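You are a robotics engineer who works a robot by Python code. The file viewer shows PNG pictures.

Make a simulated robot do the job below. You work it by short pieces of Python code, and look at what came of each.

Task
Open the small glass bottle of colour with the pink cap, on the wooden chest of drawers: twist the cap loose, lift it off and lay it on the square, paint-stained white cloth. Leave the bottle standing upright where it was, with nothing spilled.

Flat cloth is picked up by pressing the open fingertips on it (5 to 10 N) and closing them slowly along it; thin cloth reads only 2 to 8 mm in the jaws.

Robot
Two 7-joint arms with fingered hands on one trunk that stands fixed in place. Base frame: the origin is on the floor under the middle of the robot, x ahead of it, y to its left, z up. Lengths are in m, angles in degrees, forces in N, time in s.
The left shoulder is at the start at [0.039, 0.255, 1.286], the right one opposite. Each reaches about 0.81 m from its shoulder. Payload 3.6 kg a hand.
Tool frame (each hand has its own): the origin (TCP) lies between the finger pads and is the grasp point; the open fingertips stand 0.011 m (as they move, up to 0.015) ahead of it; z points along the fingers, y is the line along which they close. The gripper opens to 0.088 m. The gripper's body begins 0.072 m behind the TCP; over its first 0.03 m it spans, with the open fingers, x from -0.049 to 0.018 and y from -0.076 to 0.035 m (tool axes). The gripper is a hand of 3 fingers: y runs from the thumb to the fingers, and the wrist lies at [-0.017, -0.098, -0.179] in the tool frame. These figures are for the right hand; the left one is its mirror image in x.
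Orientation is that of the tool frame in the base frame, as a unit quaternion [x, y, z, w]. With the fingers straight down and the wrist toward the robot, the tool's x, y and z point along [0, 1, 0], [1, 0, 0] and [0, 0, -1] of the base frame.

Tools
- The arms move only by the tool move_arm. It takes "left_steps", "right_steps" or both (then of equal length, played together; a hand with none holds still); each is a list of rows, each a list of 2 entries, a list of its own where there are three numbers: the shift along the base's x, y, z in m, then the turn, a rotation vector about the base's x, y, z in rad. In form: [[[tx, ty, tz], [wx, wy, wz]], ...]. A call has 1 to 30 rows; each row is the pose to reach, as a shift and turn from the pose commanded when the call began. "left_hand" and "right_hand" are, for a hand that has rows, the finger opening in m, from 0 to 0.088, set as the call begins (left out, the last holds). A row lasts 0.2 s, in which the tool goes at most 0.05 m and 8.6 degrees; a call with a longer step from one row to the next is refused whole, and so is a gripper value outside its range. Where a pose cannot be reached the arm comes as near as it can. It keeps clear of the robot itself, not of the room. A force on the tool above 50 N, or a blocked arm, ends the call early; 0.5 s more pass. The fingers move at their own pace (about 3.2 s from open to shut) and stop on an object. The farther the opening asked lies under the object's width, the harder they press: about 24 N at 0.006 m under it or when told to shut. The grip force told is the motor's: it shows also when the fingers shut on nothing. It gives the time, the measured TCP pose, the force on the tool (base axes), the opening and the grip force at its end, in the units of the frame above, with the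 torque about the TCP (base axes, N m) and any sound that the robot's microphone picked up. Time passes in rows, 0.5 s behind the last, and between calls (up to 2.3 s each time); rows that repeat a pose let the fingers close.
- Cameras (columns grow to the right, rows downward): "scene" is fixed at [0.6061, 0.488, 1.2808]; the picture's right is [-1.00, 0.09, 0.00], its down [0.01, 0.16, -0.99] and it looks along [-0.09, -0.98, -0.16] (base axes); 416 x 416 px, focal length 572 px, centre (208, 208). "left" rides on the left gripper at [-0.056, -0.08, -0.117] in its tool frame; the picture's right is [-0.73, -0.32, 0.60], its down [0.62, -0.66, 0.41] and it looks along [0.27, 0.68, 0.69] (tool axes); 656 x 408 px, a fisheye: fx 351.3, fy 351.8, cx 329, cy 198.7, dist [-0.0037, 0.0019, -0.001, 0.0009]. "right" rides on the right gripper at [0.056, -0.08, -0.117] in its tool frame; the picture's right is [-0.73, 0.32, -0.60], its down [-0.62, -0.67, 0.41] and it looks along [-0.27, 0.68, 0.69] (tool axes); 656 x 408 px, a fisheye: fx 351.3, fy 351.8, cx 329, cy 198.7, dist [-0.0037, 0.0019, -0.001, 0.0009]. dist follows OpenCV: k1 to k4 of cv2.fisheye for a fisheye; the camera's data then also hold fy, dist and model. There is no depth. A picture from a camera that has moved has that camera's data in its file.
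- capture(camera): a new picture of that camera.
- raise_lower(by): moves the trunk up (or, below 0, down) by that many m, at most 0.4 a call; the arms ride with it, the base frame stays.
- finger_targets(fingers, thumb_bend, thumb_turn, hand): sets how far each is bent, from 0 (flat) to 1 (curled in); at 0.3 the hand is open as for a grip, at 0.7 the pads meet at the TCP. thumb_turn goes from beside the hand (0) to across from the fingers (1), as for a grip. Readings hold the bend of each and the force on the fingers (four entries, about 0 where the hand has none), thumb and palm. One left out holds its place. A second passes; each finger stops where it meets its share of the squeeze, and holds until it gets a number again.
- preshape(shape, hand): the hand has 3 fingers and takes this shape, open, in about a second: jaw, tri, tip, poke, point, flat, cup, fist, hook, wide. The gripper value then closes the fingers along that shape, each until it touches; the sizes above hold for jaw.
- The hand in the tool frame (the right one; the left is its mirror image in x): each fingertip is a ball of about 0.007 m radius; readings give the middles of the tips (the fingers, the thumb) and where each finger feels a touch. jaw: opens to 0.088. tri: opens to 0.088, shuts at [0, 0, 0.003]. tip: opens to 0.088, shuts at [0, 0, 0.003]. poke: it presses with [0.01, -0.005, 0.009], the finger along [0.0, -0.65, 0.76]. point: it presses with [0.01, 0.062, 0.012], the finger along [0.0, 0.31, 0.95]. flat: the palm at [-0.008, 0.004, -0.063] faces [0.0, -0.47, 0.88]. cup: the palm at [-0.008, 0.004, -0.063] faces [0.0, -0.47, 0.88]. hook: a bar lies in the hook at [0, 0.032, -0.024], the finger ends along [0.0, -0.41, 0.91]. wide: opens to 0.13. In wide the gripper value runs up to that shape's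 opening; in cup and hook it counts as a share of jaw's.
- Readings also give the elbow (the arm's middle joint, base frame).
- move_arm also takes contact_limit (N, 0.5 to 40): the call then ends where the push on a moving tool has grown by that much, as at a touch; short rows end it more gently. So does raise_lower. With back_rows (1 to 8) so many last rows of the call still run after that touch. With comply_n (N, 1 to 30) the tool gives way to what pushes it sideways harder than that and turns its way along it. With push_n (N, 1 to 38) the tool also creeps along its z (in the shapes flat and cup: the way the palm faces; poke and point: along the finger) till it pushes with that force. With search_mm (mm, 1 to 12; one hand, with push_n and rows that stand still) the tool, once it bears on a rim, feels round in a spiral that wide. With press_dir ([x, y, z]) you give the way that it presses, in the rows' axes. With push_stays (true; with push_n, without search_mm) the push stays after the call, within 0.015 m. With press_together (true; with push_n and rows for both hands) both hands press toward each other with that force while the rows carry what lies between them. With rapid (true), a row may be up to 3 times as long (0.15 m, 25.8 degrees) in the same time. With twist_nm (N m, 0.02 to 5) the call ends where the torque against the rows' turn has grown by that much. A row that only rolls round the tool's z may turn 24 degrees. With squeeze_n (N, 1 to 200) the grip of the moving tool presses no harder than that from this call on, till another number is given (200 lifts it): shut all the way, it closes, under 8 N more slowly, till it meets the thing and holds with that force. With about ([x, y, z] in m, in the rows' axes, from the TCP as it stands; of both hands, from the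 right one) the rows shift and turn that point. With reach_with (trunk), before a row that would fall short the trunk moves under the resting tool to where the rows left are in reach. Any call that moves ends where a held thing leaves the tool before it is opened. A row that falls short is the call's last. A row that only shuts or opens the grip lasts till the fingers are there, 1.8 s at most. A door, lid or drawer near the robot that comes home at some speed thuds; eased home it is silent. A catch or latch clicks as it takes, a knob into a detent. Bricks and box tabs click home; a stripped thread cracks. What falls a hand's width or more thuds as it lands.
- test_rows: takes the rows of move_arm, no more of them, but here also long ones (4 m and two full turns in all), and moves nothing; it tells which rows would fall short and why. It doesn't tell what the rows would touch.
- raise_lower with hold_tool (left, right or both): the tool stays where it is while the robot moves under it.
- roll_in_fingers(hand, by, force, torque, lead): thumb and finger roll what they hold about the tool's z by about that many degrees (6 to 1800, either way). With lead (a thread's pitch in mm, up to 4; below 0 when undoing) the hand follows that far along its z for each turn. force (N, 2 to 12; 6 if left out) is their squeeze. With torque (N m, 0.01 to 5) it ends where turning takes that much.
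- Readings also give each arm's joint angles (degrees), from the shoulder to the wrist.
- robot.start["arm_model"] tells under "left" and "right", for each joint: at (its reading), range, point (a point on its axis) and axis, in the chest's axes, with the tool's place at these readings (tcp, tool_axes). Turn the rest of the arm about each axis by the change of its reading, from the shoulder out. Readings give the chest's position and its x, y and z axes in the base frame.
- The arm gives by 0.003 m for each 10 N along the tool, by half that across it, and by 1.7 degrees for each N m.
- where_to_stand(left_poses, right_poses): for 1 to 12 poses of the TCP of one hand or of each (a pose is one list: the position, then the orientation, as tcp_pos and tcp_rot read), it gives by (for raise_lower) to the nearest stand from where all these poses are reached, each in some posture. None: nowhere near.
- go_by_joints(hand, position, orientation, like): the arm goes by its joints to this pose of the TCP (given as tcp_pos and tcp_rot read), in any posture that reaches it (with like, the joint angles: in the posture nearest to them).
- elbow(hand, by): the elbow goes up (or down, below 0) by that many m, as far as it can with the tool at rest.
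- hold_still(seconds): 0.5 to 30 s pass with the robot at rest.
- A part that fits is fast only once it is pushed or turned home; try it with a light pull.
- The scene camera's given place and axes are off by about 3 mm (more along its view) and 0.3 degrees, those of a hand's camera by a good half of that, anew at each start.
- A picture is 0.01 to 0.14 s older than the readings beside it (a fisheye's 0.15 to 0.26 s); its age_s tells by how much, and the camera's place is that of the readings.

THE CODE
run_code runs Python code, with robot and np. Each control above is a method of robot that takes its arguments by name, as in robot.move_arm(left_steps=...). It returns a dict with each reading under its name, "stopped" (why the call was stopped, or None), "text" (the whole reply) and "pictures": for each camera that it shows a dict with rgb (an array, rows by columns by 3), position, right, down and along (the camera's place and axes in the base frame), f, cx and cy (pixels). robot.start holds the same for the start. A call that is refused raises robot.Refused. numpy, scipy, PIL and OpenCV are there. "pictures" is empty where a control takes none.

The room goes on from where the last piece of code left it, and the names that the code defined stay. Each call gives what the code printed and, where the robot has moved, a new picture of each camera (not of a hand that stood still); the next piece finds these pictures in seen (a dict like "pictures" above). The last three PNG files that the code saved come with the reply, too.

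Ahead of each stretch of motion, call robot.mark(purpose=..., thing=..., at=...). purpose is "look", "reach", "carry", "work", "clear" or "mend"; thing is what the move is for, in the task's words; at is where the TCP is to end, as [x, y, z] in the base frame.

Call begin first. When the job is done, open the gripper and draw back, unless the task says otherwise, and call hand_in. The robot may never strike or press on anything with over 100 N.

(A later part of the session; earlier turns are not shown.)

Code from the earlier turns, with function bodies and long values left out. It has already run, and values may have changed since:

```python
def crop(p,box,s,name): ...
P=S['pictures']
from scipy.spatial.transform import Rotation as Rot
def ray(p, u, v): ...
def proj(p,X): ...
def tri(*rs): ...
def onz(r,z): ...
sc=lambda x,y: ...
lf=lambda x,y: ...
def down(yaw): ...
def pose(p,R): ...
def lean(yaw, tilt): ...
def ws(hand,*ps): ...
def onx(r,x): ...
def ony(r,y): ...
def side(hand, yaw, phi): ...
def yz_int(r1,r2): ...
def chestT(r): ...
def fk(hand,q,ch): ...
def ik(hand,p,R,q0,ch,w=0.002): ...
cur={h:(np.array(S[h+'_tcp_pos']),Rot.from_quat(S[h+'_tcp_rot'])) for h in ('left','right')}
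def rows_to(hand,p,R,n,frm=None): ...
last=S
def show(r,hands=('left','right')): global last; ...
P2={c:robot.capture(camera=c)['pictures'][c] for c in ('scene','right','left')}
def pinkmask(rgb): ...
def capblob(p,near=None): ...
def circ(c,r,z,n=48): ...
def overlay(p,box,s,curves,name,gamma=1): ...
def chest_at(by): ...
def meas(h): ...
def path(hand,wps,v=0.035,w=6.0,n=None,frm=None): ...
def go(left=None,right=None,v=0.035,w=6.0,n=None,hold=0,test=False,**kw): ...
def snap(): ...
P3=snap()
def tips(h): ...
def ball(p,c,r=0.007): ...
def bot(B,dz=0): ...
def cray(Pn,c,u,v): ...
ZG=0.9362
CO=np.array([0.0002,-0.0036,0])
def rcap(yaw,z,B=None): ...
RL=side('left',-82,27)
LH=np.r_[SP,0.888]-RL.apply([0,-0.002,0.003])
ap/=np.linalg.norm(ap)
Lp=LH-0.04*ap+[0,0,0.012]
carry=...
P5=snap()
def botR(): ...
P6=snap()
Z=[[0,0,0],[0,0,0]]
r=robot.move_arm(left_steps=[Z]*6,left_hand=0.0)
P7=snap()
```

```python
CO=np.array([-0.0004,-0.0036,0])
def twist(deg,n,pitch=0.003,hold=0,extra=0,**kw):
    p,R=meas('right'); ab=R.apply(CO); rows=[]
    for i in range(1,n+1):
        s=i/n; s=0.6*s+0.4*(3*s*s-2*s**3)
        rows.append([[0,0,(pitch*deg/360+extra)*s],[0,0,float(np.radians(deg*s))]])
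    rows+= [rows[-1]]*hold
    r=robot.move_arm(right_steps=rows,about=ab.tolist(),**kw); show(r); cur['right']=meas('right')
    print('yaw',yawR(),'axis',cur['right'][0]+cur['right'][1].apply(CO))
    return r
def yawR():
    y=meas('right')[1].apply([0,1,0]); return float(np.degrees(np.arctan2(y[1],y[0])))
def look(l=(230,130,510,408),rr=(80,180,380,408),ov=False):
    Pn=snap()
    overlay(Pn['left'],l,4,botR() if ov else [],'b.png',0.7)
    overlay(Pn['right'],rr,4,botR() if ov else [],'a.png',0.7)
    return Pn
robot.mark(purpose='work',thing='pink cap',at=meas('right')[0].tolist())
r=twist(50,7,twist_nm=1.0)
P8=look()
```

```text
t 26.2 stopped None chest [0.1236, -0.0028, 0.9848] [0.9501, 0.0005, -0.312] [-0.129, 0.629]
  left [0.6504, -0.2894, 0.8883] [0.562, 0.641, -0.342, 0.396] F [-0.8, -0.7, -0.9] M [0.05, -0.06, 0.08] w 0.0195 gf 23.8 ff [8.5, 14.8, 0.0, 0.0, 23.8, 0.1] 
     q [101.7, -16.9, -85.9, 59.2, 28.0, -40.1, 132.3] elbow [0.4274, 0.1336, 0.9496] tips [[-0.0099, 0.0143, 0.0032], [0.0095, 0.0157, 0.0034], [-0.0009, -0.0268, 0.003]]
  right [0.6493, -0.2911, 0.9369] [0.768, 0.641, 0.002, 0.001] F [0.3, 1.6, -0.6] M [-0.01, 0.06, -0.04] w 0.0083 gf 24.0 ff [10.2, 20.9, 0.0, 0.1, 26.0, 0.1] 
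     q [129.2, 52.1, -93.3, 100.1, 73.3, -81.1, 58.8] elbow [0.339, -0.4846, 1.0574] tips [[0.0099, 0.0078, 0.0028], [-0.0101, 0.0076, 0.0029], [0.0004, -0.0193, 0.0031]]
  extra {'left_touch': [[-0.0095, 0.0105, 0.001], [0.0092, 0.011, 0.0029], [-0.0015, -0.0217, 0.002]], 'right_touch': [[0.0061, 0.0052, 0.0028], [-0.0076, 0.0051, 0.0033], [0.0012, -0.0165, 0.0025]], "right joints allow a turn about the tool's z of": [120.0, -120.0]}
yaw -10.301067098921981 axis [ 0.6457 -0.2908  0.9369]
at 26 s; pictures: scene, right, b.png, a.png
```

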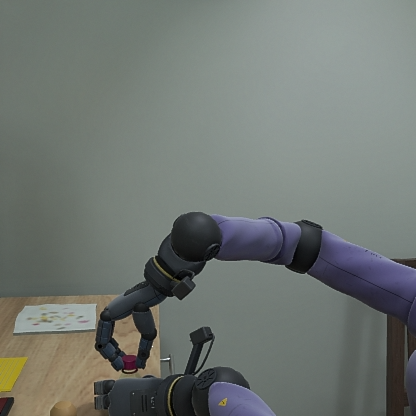

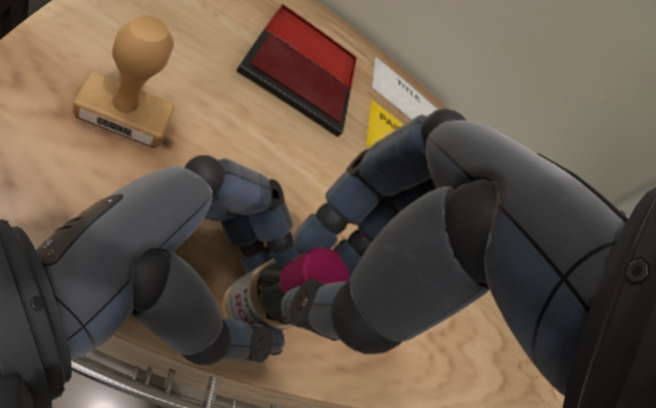

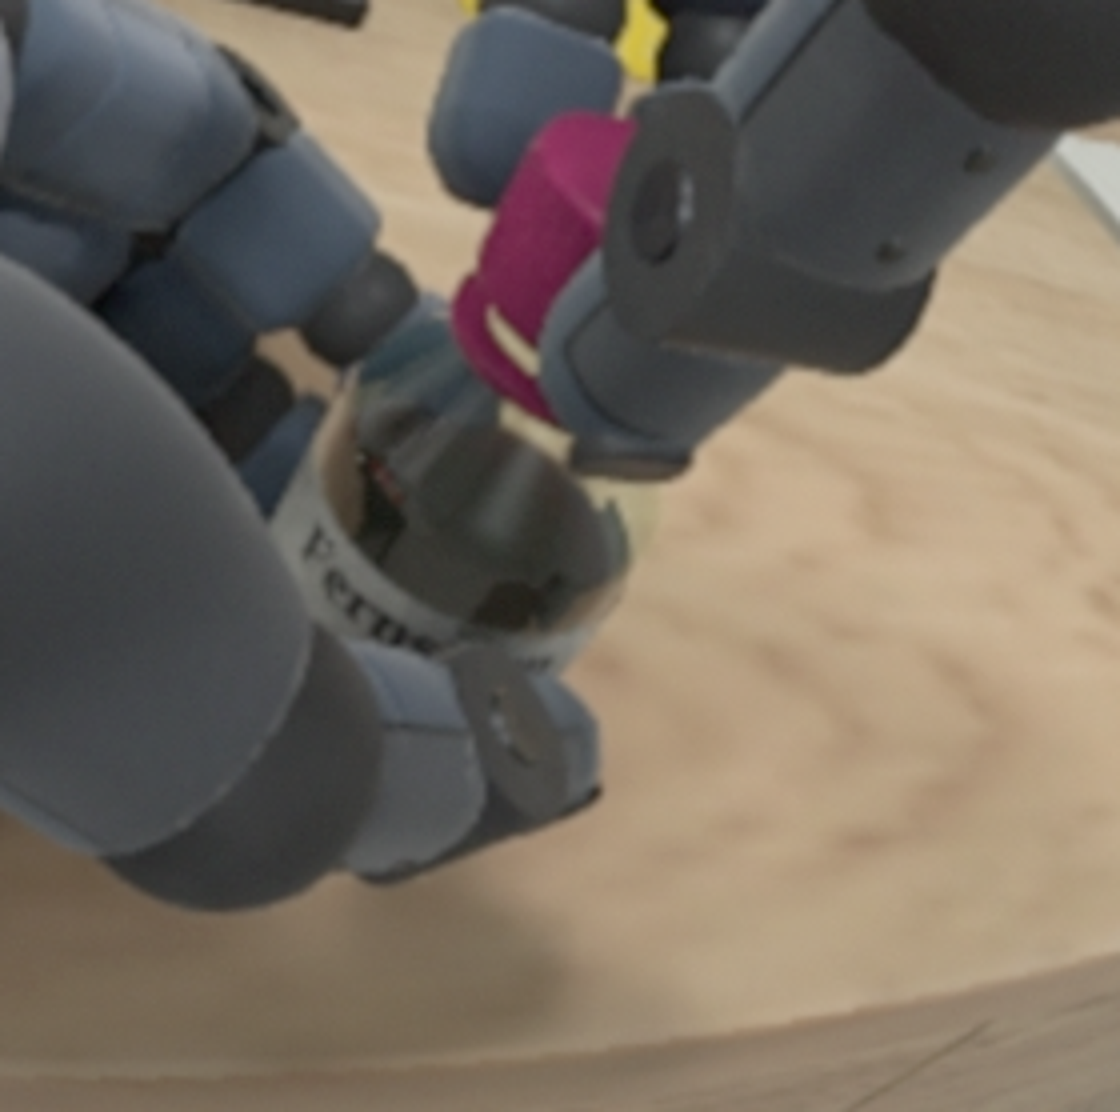

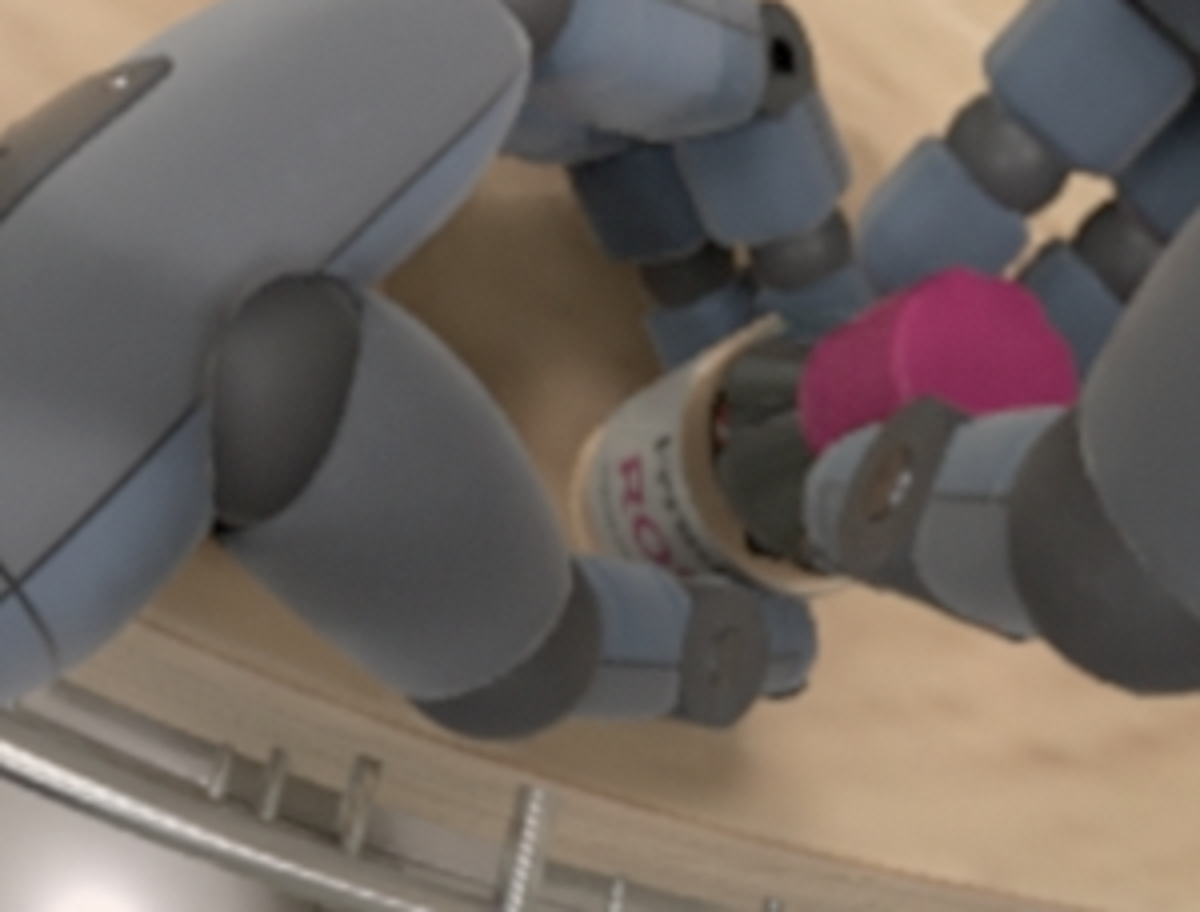

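```python
r=twist(105,8,hold=3,twist_nm=0.8)
P9=look()
```

```text
t 28.4 stopped None chest [0.1236, -0.0027, 0.9849] [0.9501, 0.0005, -0.312] [-0.129, 0.629]
  left [0.6507, -0.289, 0.8886] [0.561, 0.641, -0.343, 0.395] F [1.6, -0.9, 0.3] M [0.03, 0.04, 0.01] w 0.0186 gf 24.3 ff [10.0, 15.0, 0.0, 0.0, 23.3, 0.0] 
     q [101.7, -16.9, -85.9, 59.1, 28.2, -40.1, 132.1] elbow [0.4274, 0.1336, 0.9496] tips [[-0.0099, 0.0158, 0.0045], [0.0103, 0.0159, 0.0043], [-0.0006, -0.0265, 0.0029]]
  right [0.6458, -0.2869, 0.9379] [-0.042, 0.999, 0.003, -0.001] F [-2.3, 1.5, 0.2] M [0.0, 0.05, -0.02] w 0.008 gf 23.7 ff [8.2, 23.2, 0.0, 0.0, 25.4, 0.0] 
     q [117.8, 38.8, -78.9, 54.2, 123.0, -98.3, -70.5] elbow [0.3946, -0.4291, 1.0307] tips [[0.0103, 0.0084, 0.0037], [-0.0104, 0.0092, 0.0035], [0.0001, -0.0201, 0.0025]]
  extra {'left_mean force': [0.58, -0.82, 0.75], 'left_touch': [[-0.0091, 0.0121, 0.0018], [0.009, 0.0113, 0.0037], [-0.0003, -0.0212, 0.002]], 'right_mean force': [-0.65, 1.12, 0.77], 'right_touch': [[0.0059, 0.0051, 0.0044], [-0.0082, 0.0053, 0.0035], [0.0001, -0.0161, 0.0015]], "right joints allow a turn about the tool's z of": [220.0, -20.0]}
yaw 94.81452352637156 axis [ 0.6465 -0.2905  0.9379]
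at 28 s; pictures: scene, right, b.png, a.png
```

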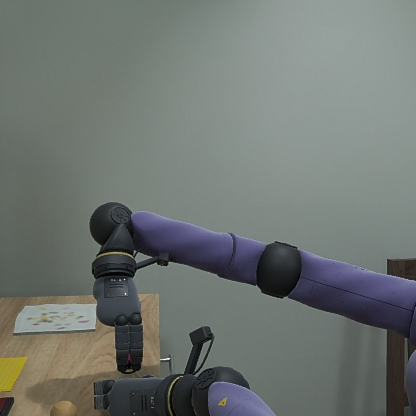

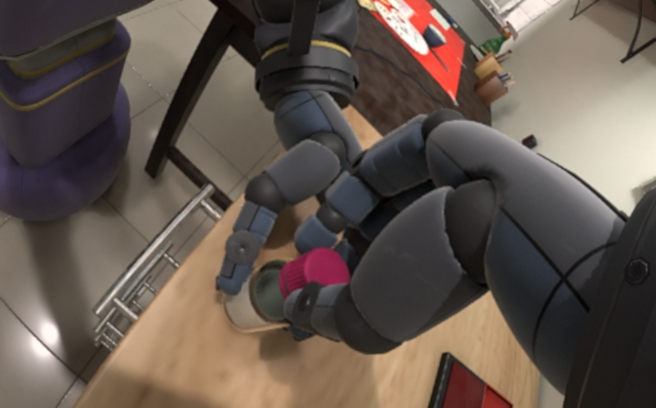

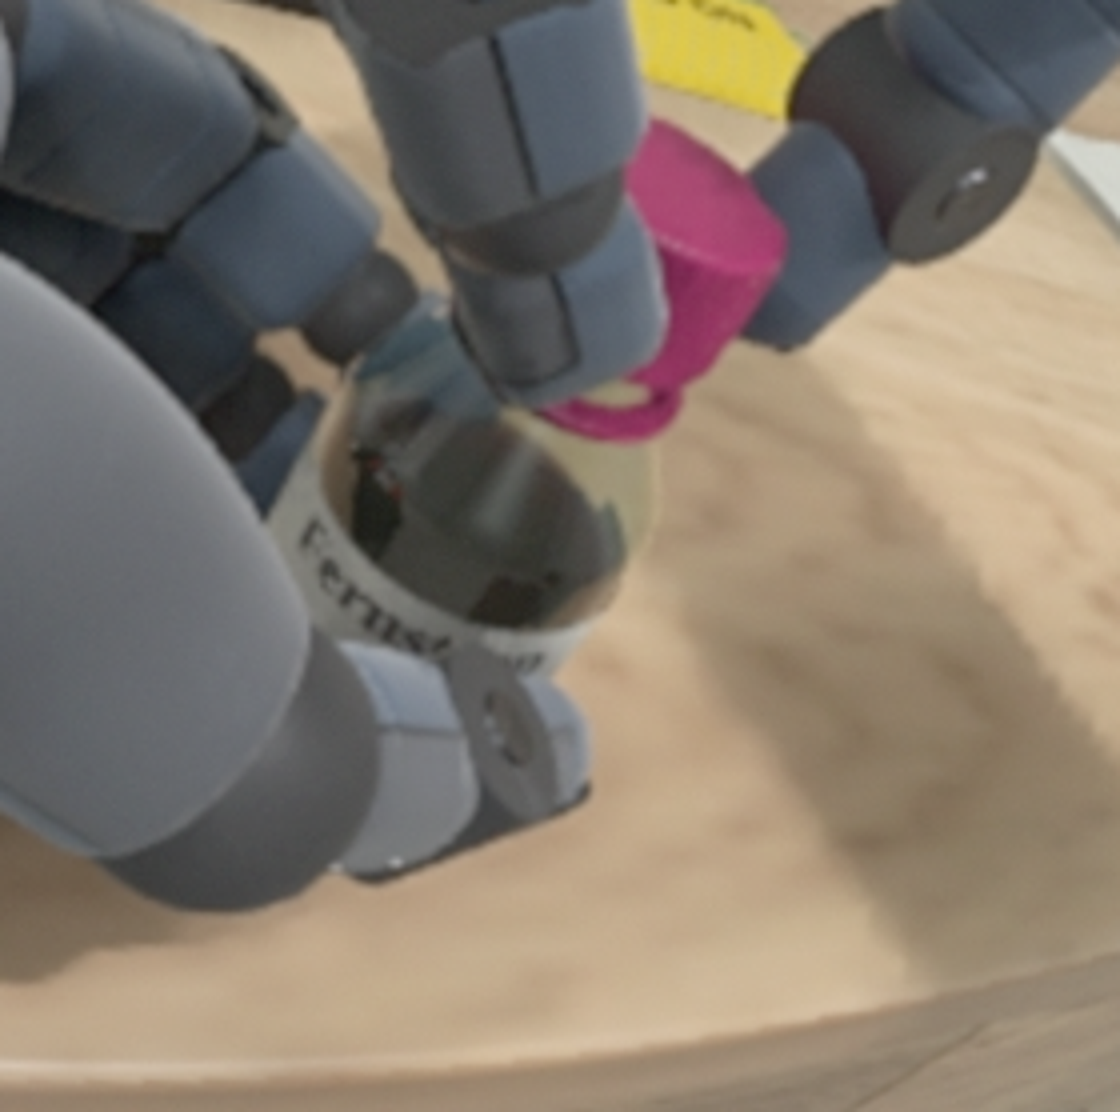

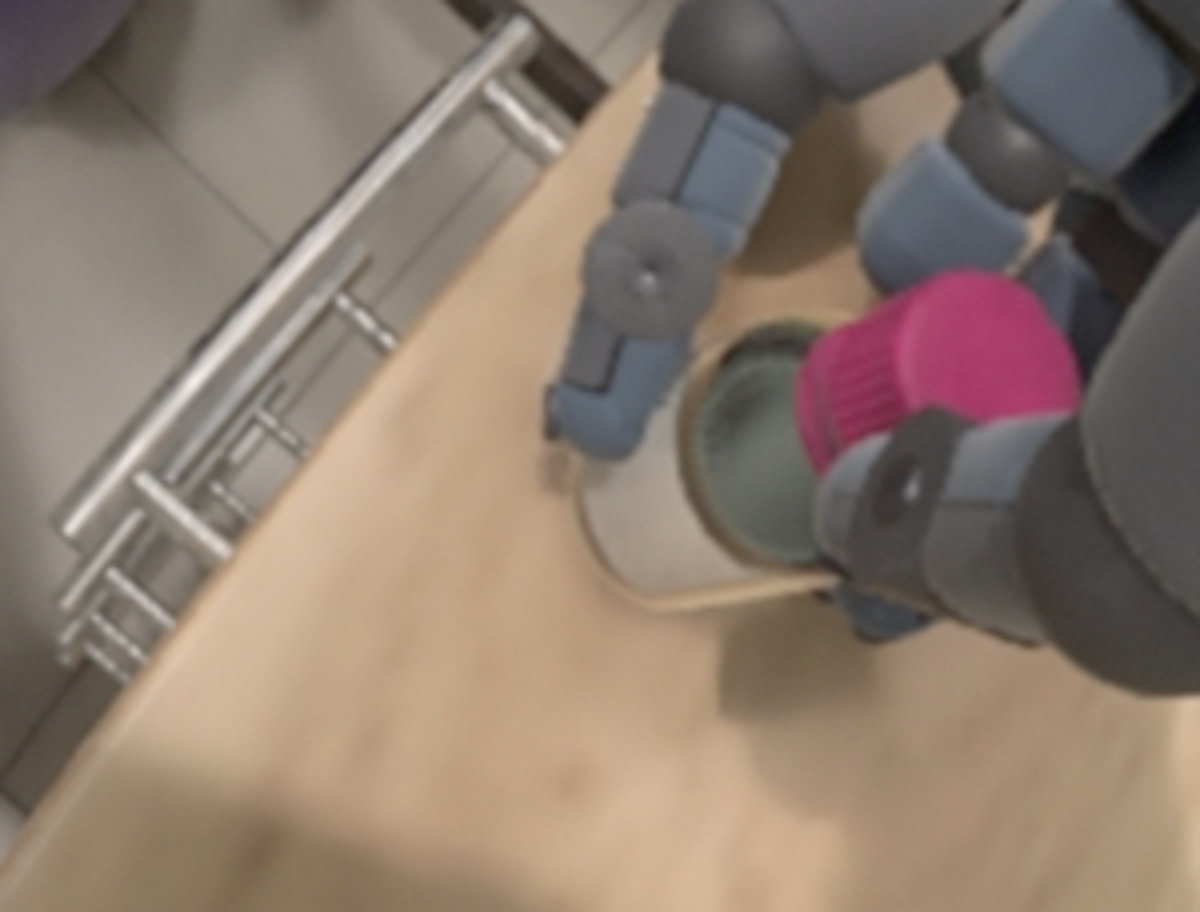

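```python
AX=np.array([0.6463,-0.2903])
def regrip(yaw,z):
    r=robot.move_arm(right_steps=[Z],right_hand=0.037); show(r,('right',))
    assert max(r['right_finger forces'])<1
    p0,Ra=meas('right'); y0=yawR(); rows=[]; n=11
    e0=p0-rcap(y0,p0[2],AX)[0]
    for i in range(1,n+1):
        s=i/n; s=0.6*s+0.4*(3*s*s-2*s**3)
        p,R=rcap(y0+(yaw-y0)*s,p0[2]+(z-p0[2])*s,AX)
        rows.append([(p+e0*(1-s)-p0).tolist(),[0,0,float(np.radians((yaw-y0)*s))]])
    t=robot.test_rows(right_steps=rows)['text']; print(t)
    assert t.startswith('every row')
    r=robot.move_arm(right_steps=rows); show(r,('right',))
    print('yaw',yawR(),'axis',meas('right')[0]+meas('right')[1].apply(CO))
    assert r['stopped'] is None
    d=rcap(yawR(),z,AX)[0]-meas('right')[0]
    assert np.linalg.norm(d)<0.005
    r=robot.move_arm(right_steps=[[d.tolist(),[0,0,0]]]*5,right_hand=0.0); show(r)
    cur['right']=meas('right')
robot.mark(purpose='work',thing='pink cap',at=rcap(-80,0.9379,AX)[0].tolist())
regrip(-80,0.9375)
P10=look()
```

```text
t 29.8 stopped None chest [0.1238, -0.0026, 0.9848] [0.95, 0.0004, -0.3121] [-0.129, 0.629]
  right [0.6456, -0.287, 0.9375] [-0.041, 0.999, 0.003, -0.001] F [-0.1, 0.3, -0.7] M [0.0, 0.03, 0.0] w 0.0377 gf 0.0 ff [0.0, 0.1, 0.0, 0.0, 0.0, 0.1] 
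     q [117.8, 39.0, -78.9, 54.4, 122.9, -98.2, -70.4] elbow [0.3924, -0.4288, 1.0324] tips [[0.0097, 0.0265, 0.0033], [-0.0097, 0.0265, 0.0027], [-0.0002, -0.0273, 0.0032]]
  extra {'left_mean force': [0.79, -0.41, 0.76], 'left_touch': [[-0.0092, 0.0112, 0.001], [0.0093, 0.0118, 0.0035], [0.0001, -0.0202, 0.0022]], 'right_mean force': [-0.77, 0.91, 0.45], "right joints allow a turn about the tool's z of": [220.0, -20.0]}
every row is in reach
right fingertips at the last pose, as now bent (base frame): [[0.662, -0.319, 0.934], [0.642, -0.322, 0.934], [0.643, -0.268, 0.934]]
t 32.6 stopped None chest [0.1228, -0.0017, 0.9854] [0.9505, 0.0004, -0.3109] [-0.129, 0.629]
  right [0.6466, -0.2951, 0.9372] [0.996, 0.089, 0.001, 0.0] F [0.3, 0.5, 0.3] M [0.02, -0.02, -0.01] w 0.0375 gf 0.0 ff [0.0, 0.1, 0.1, 0.1, 0.0, 0.1] 
     q [137.6, 30.3, -111.5, 81.3, 84.4, -109.5, 120.8] elbow [0.3914, -0.3912, 1.1129] tips [[0.0097, 0.0265, 0.0033], [-0.0097, 0.0265, 0.0027], [-0.0002, -0.0273, 0.0032]]
  extra {'left_touch': [[-0.009, 0.0122, 0.0021], [0.0085, 0.0122, 0.0044], [0.0004, -0.0209, 0.0024]], "right joints allow a turn about the tool's z of": [50.0, -200.0]}
yaw -79.78752671804361 axis [ 0.6456 -0.2916  0.9372]
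t 34.1 stopped None chest [0.1228, -0.0015, 0.9852] [0.9504, 0.0003, -0.3111] [-0.129, 0.629]
  left [0.6488, -0.2887, 0.8881] [0.562, 0.64, -0.343, 0.397] F [0.1, 1.0, 0.9] M [0.03, -0.01, -0.02] w 0.0186 gf 24.2 ff [6.4, 16.7, 0.0, 0.1, 23.3, 0.0] 
     q [102.3, -16.8, -87.0, 59.2, 28.6, -39.6, 133.2] elbow [0.4256, 0.1377, 0.9533] tips [[-0.0099, 0.0158, 0.0045], [0.0103, 0.0159, 0.0043], [-0.0006, -0.0265, 0.0029]]
  right [0.6478, -0.2931, 0.9371] [0.996, 0.089, 0.0, -0.001] F [0.0, -0.6, 0.5] M [-0.02, 0.02, 0.06] w 0.0127 gf 0.1 ff [0.3, 1.5, 0.0, 0.1, 1.1, 0.0] 
     q [139.3, 29.4, -114.2, 81.0, 86.3, -107.9, 120.8] elbow [0.388, -0.3829, 1.119] tips [[0.0099, 0.0114, 0.0042], [-0.0089, 0.0109, 0.0042], [0.0001, -0.0229, 0.0031]]
  extra {'left_mean force': [0.24, 0.25, 0.54], 'left_touch': [[-0.0087, 0.0119, 0.0009], [0.0093, 0.0124, 0.0032], [0.0002, -0.0219, 0.0019]], 'right_mean force': [-0.17, -0.12, 0.23], 'right_touch': [[0.0053, 0.0051, 0.0048], [-0.0056, 0.006, 0.004], [-0.0007, -0.0164, 0.0029]], "right joints allow a turn about the tool's z of": [50.0, -200.0]}
at 34 s; pictures: scene, right, b.png, a.png
```

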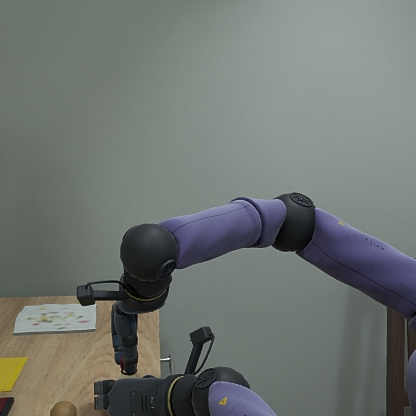

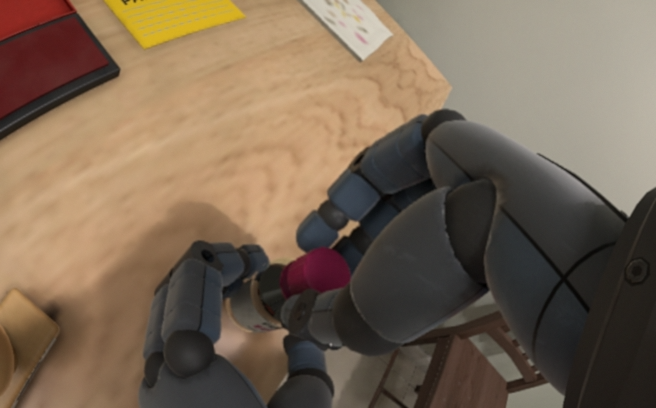

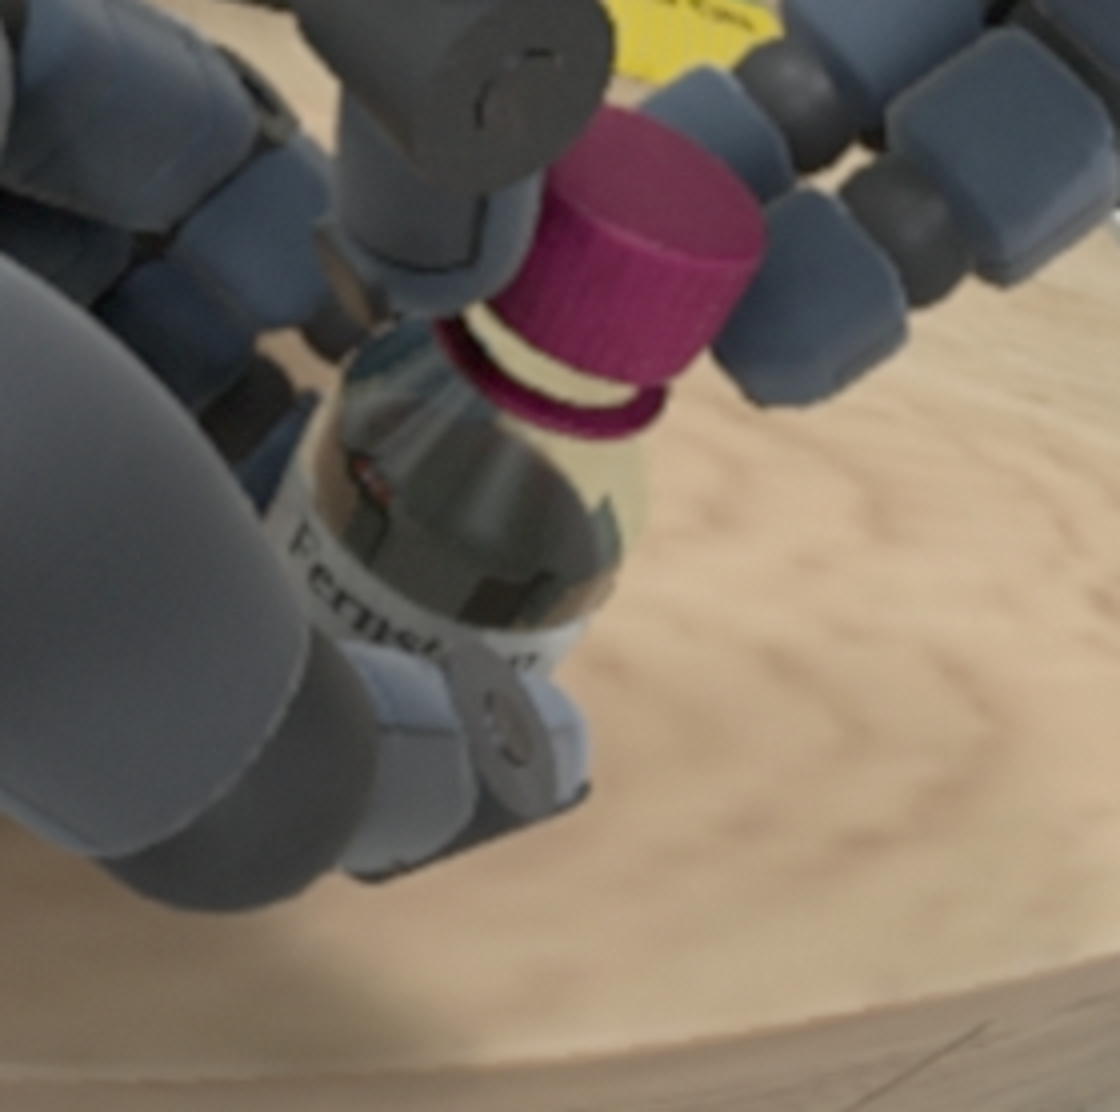

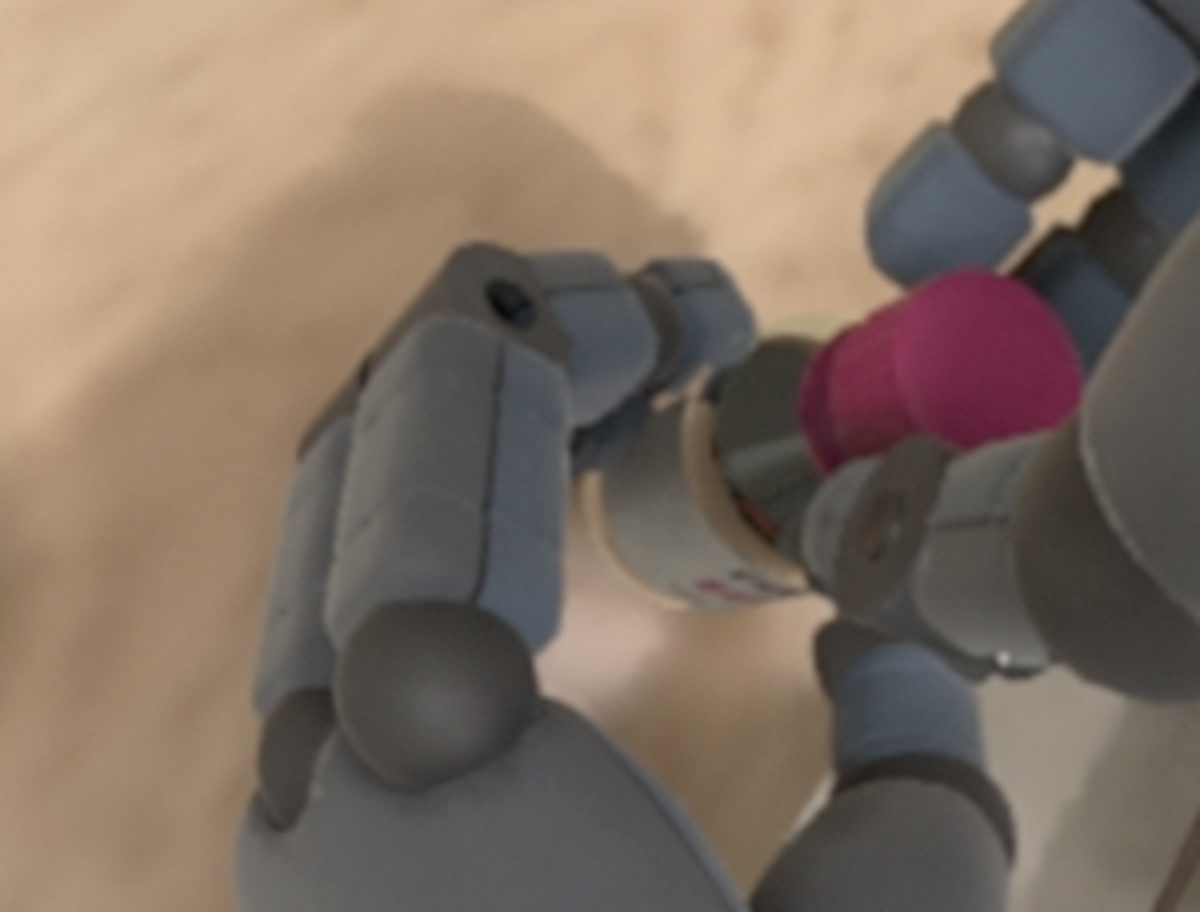

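```python
def twist(deg,n,pitch=0.003,hold=0,extra=0,pre=0,**kw):
    p,R=meas('right'); ab=R.apply(CO); rows=[Z]*pre
    for i in range(1,n+1):
        s=i/n; s=0.6*s+0.4*(3*s*s-2*s**3)
        rows.append([[0,0,pitch*deg/360*s+extra*s**3],[0,0,float(np.radians(deg*s))]])
    rows+= [rows[-1]]*hold
    r=robot.move_arm(right_steps=rows,about=ab.tolist(),**kw); show(r); cur['right']=meas('right')
    print('yaw',yawR(),'axis',cur['right'][0]+cur['right'][1].apply(CO))
    return r
r=twist(178,12,hold=2,extra=0.002,pre=2,twist_nm=0.8)
P11=look()
```

```text
t 37.5 stopped None chest [0.123, -0.0019, 0.9852] [0.9503, 0.0004, -0.3113] [-0.129, 0.629]
  left [0.6489, -0.2889, 0.888] [0.562, 0.641, -0.343, 0.395] F [0.2, 0.3, 0.7] M [0.06, 0.0, -0.01] w 0.0186 gf 24.0 ff [7.4, 16.5, 0.1, 0.0, 23.6, 0.1] 
     q [102.3, -16.8, -87.0, 59.2, 28.6, -39.6, 133.2] elbow [0.4256, 0.1377, 0.9533] tips [[-0.0099, 0.0158, 0.0045], [0.0103, 0.0159, 0.0043], [-0.0006, -0.0265, 0.0029]]
  right [0.6455, -0.2863, 0.9409] [-0.072, 0.997, 0.004, -0.004] F [-0.6, 0.7, 0.2] M [-0.04, 0.0, 0.02] w 0.0097 gf 16.8 ff [6.3, 14.9, 0.0, 0.0, 18.7, 0.1] 
     q [121.7, 36.9, -87.5, 50.4, 129.4, -98.9, -76.1] elbow [0.3962, -0.4193, 1.0489] tips [[0.01, 0.0087, 0.0035], [-0.0096, 0.0087, 0.0038], [0.0004, -0.0199, 0.0027]]
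  extra {'left_mean force': [-0.06, -0.2, 0.83], 'left_touch': [[-0.0086, 0.0115, 0.0011], [0.0084, 0.0116, 0.0046], [0.0007, -0.0208, 0.0018]], 'right_mean force': [-0.21, 0.17, -0.2], 'right_touch': [[0.006, 0.0062, 0.004], [-0.0069, 0.0064, 0.0035], [-0.0013, -0.0147, 0.0014]], "right joints allow a turn about the tool's z of": [220.0, -20.0]}
yaw 98.25926133025119 axis [ 0.6464 -0.2898  0.9409]
at 37 s; pictures: scene, right, b.png, a.png
```

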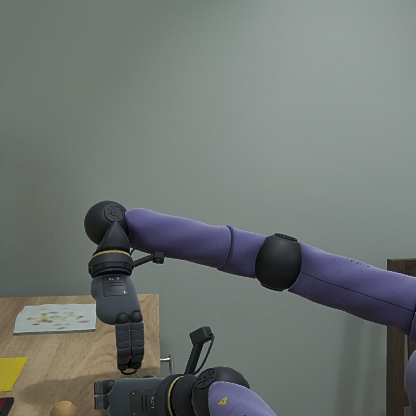

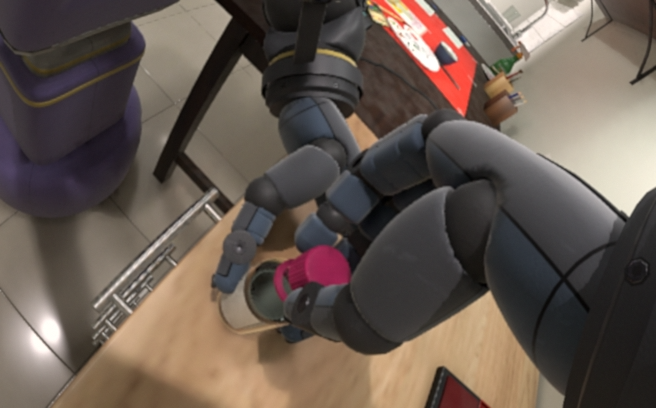

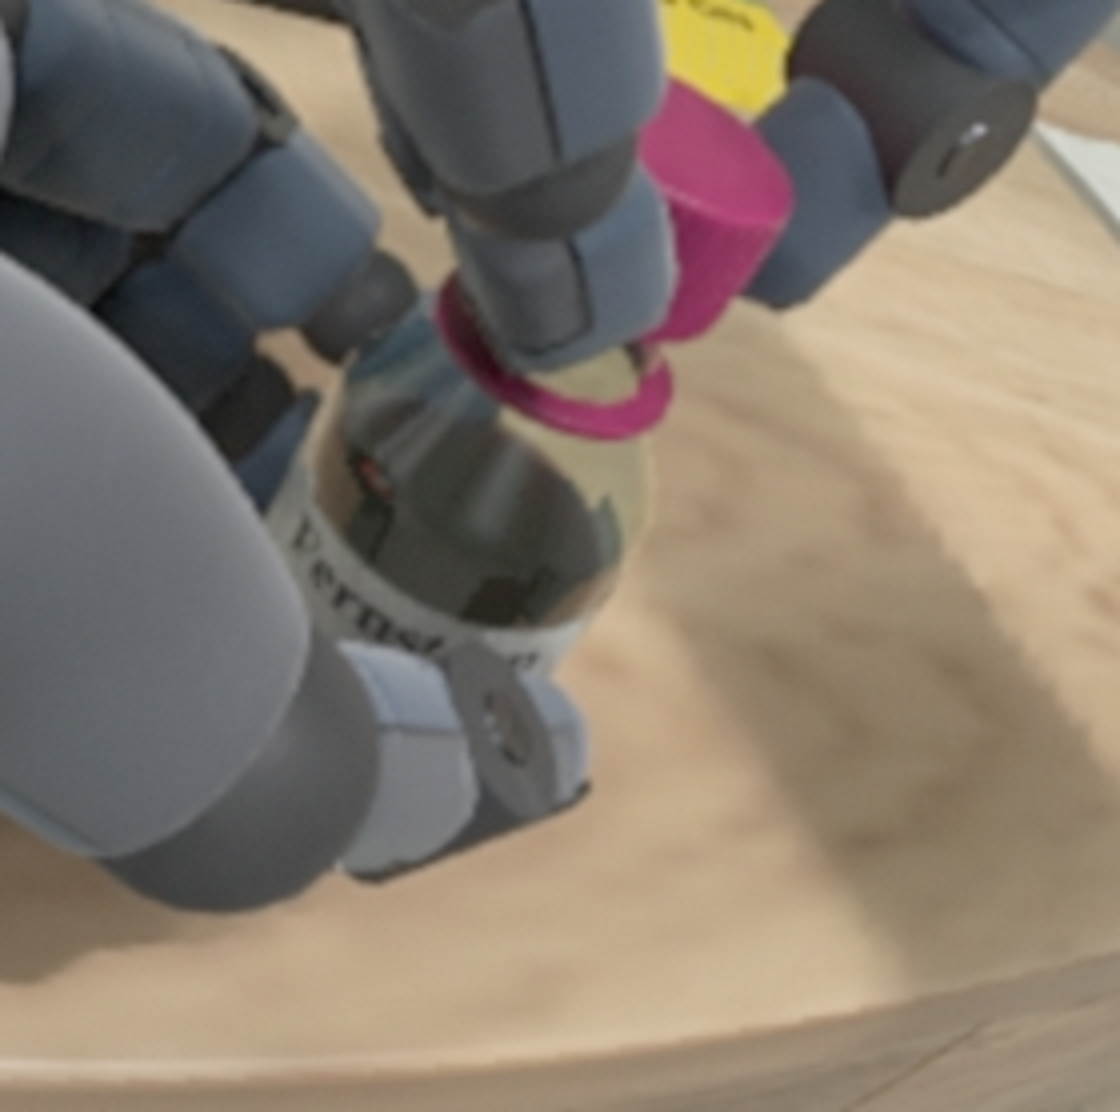

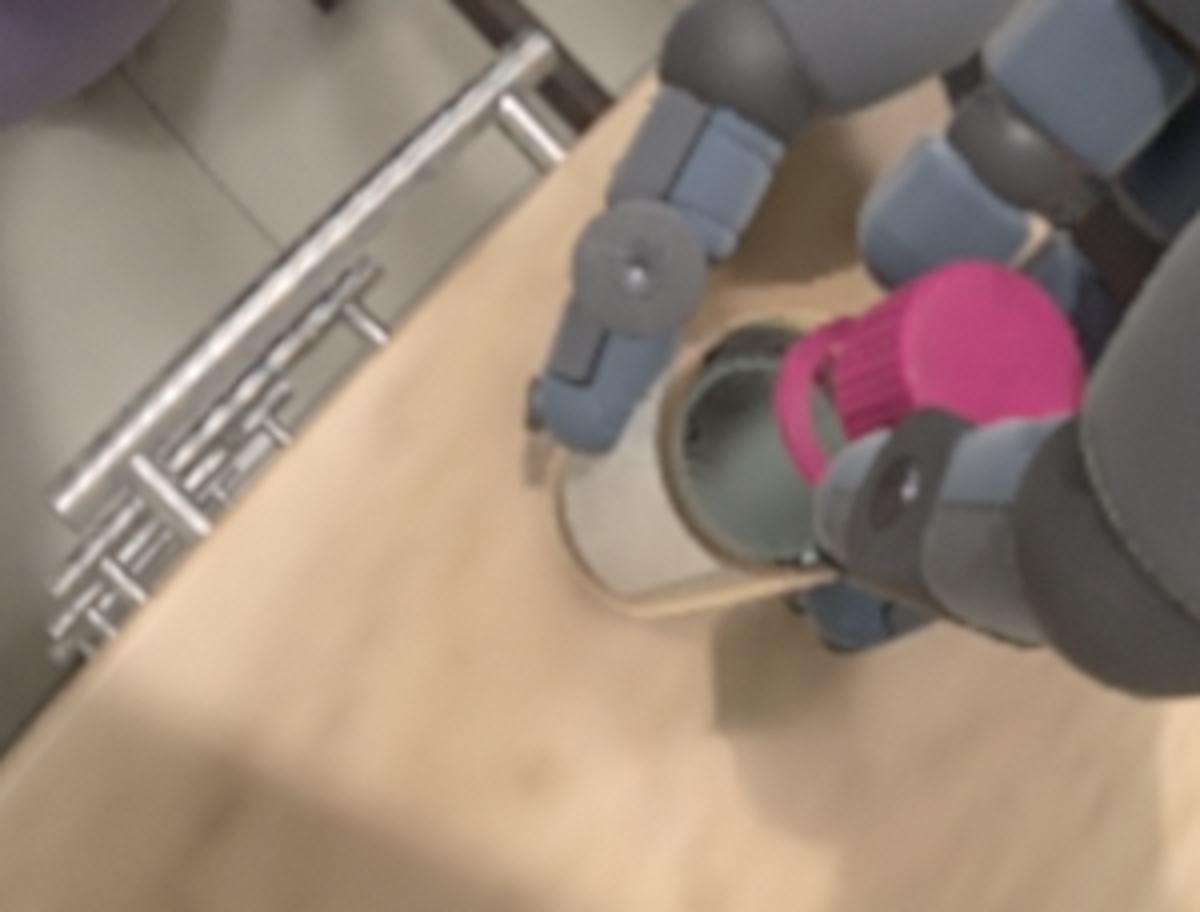

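```python
p,R=meas('right'); cur['right']=(p,R)
robot.mark(purpose='carry',thing='pink cap',at=[0.78,-0.655,0.878])
r=go(right=[(p+[0,0,0.024],R)],n=5,contact_limit=4)
P12=look(l=(230,70,510,350))
```

```text
t 39.1 stopped None chest [0.123, -0.0019, 0.9852] [0.9503, 0.0004, -0.3113] [-0.129, 0.629]
  right [0.6469, -0.2859, 0.966] [-0.071, 0.997, 0.004, -0.003] F [0.9, -0.1, 0.0] M [0.01, -0.01, -0.02] w 0.0097 gf 17.0 ff [6.0, 14.6, 0.0, 0.0, 18.7, 0.0] 
     q [123.8, 34.8, -86.5, 46.4, 129.1, -102.1, -75.7] elbow [0.3989, -0.4101, 1.0591] tips [[0.01, 0.0087, 0.0035], [-0.0096, 0.0087, 0.0038], [0.0004, -0.0199, 0.0027]]
  extra {'left_touch': [[-0.0085, 0.0122, 0.0012], [0.0087, 0.0122, 0.0044], [-0.0005, -0.0206, 0.0024]], 'right_touch': [[0.0065, 0.0046, 0.0042], [-0.007, 0.006, 0.0037], [-0.0015, -0.0143, 0.0024]], "right joints allow a turn about the tool's z of": [220.0, -10.0]}
at 39 s; pictures: scene, right, b.png, a.png
```

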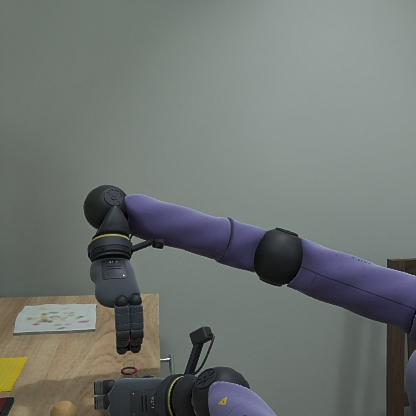

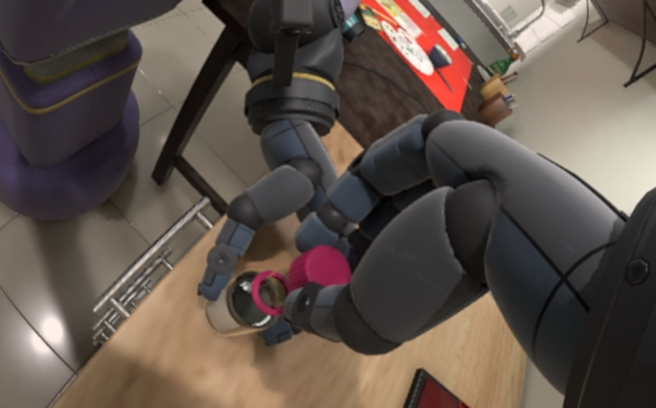

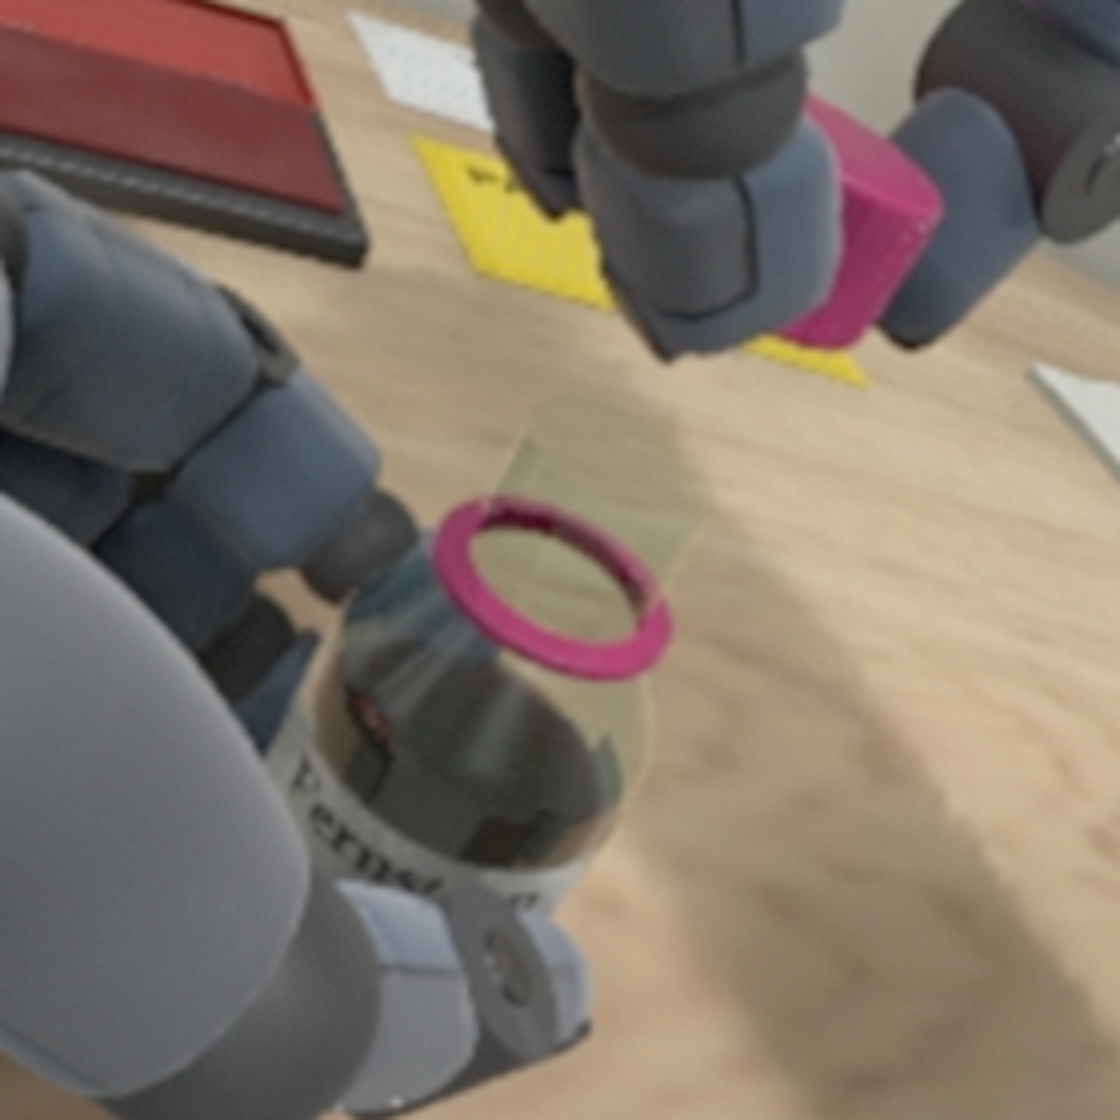

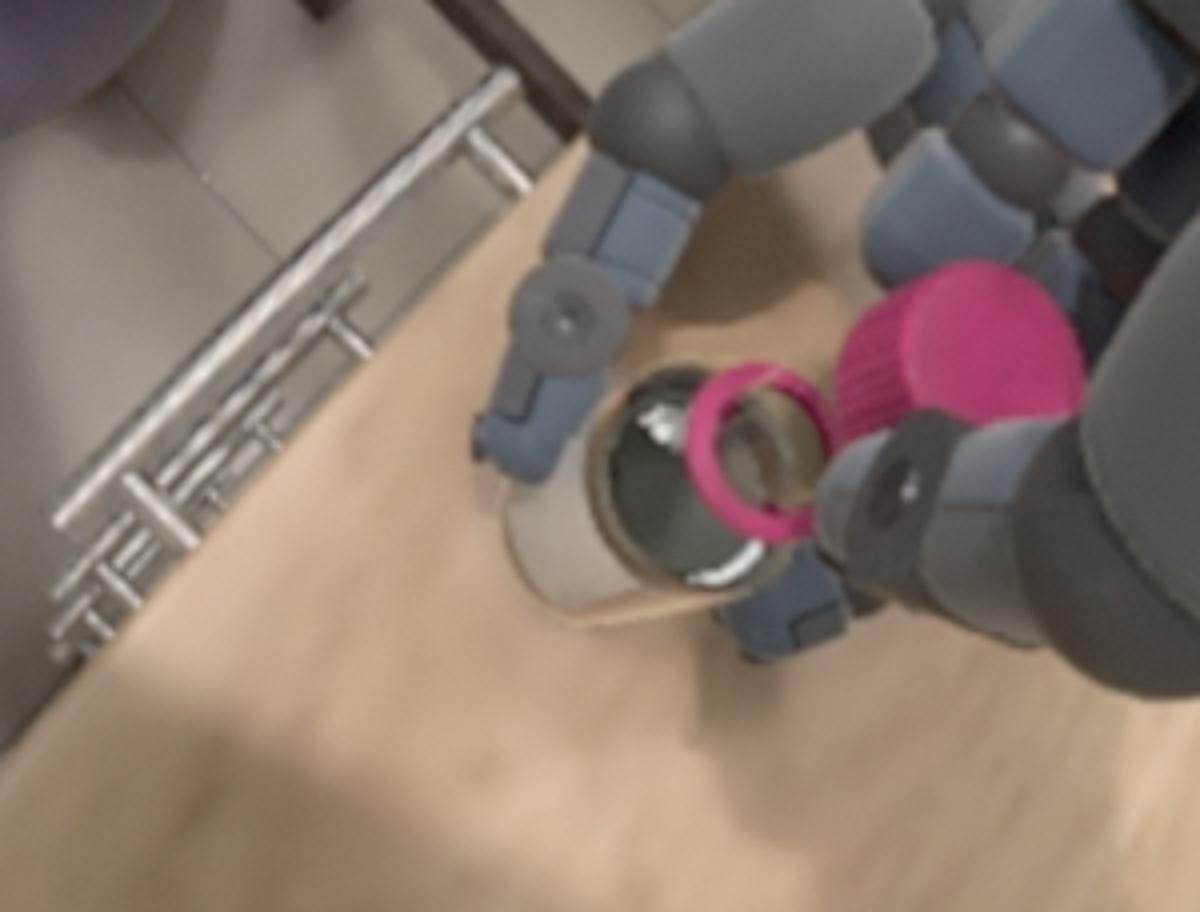

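```python
c1=tri(cray(P3,'right',223,260),cray(P2,'right',257.5,175.5),ray(P['scene'],574/6+2.7,270+354/6))
c2=tri(cray(P3,'right',213,76),cray(P2,'right',247,63),ray(P['scene'],80/6+2.7,270+379/6))
print(c1,c2,onz(ray(P['scene'],581/6+2.7,270+205/6),c1[0][2]))
ch=chestT(last); sh=fk('right',last['right_joint angles'],ch)[2][1]
def tilted(yaw,az,t):
    a=np.radians(az); return Rot.from_rotvec(np.radians(t)*np.array([np.sin(a),-np.cos(a),0]))*down(yaw)
for tgt in ([0.77,-0.65,0.882],[0.775,-0.655,0.882],[0.78,-0.66,0.882]):
    print(tgt,[(t,round(float(np.linalg.norm(tgt+tilted(-35,-32,t).apply([-0.017,-0.098,-0.179])-sh)),3)) for t in (14,16,18,20,22,24)])
cur['right']=meas('right')
RC=tilted(-35,-32,20); CL=np.array([0.774,-0.654,0.897])
way=[([0.652,-0.335,0.978],down(80)),([0.69,-0.49,0.965],tilted(15,-32,6)),([0.752,-0.62,0.922],tilted(-29,-32,18)),(CL,RC)]
go(right=way,test=True,w=6.3)
go(right=way+[(CL-[0,0,0.02],RC)],test=True,w=6.3)
```

```text
(array([ 0.7264, -0.6042,  0.867 ]), [0.0005, 0.0005, 0.0002]) (array([ 0.8839, -0.5975,  0.8673]), [0.0013, 0.0008, 0.0009]) [ 0.7389 -0.7581  0.867 ]
[0.77, -0.65, 0.882] [(14, 0.607), (16, 0.602), (18, 0.596), (20, 0.591), (22, 0.586), (24, 0.582)]
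[0.775, -0.655, 0.882] [(14, 0.614), (16, 0.609), (18, 0.603), (20, 0.598), (22, 0.593), (24, 0.589)]
[0.78, -0.66, 0.882] [(14, 0.621), (16, 0.616), (18, 0.61), (20, 0.605), (22, 0.6), (24, 0.596)]
TEST 22 every row is in reach
right fingertips at the last pose, as now bent (base frame): [[0.787, -0.652, 0.895], [0.776, -0.669, 0.895], [0.759, -0.644, 0.886]]
TEST 23 every row is in reach
right fingertips at the last pose, as now bent (base frame): [[0.787, -0.652, 0.875], [0.776, -0.669, 0.875], [0.759, -0.644, 0.866]]
at 39 s; pictures: scene
```

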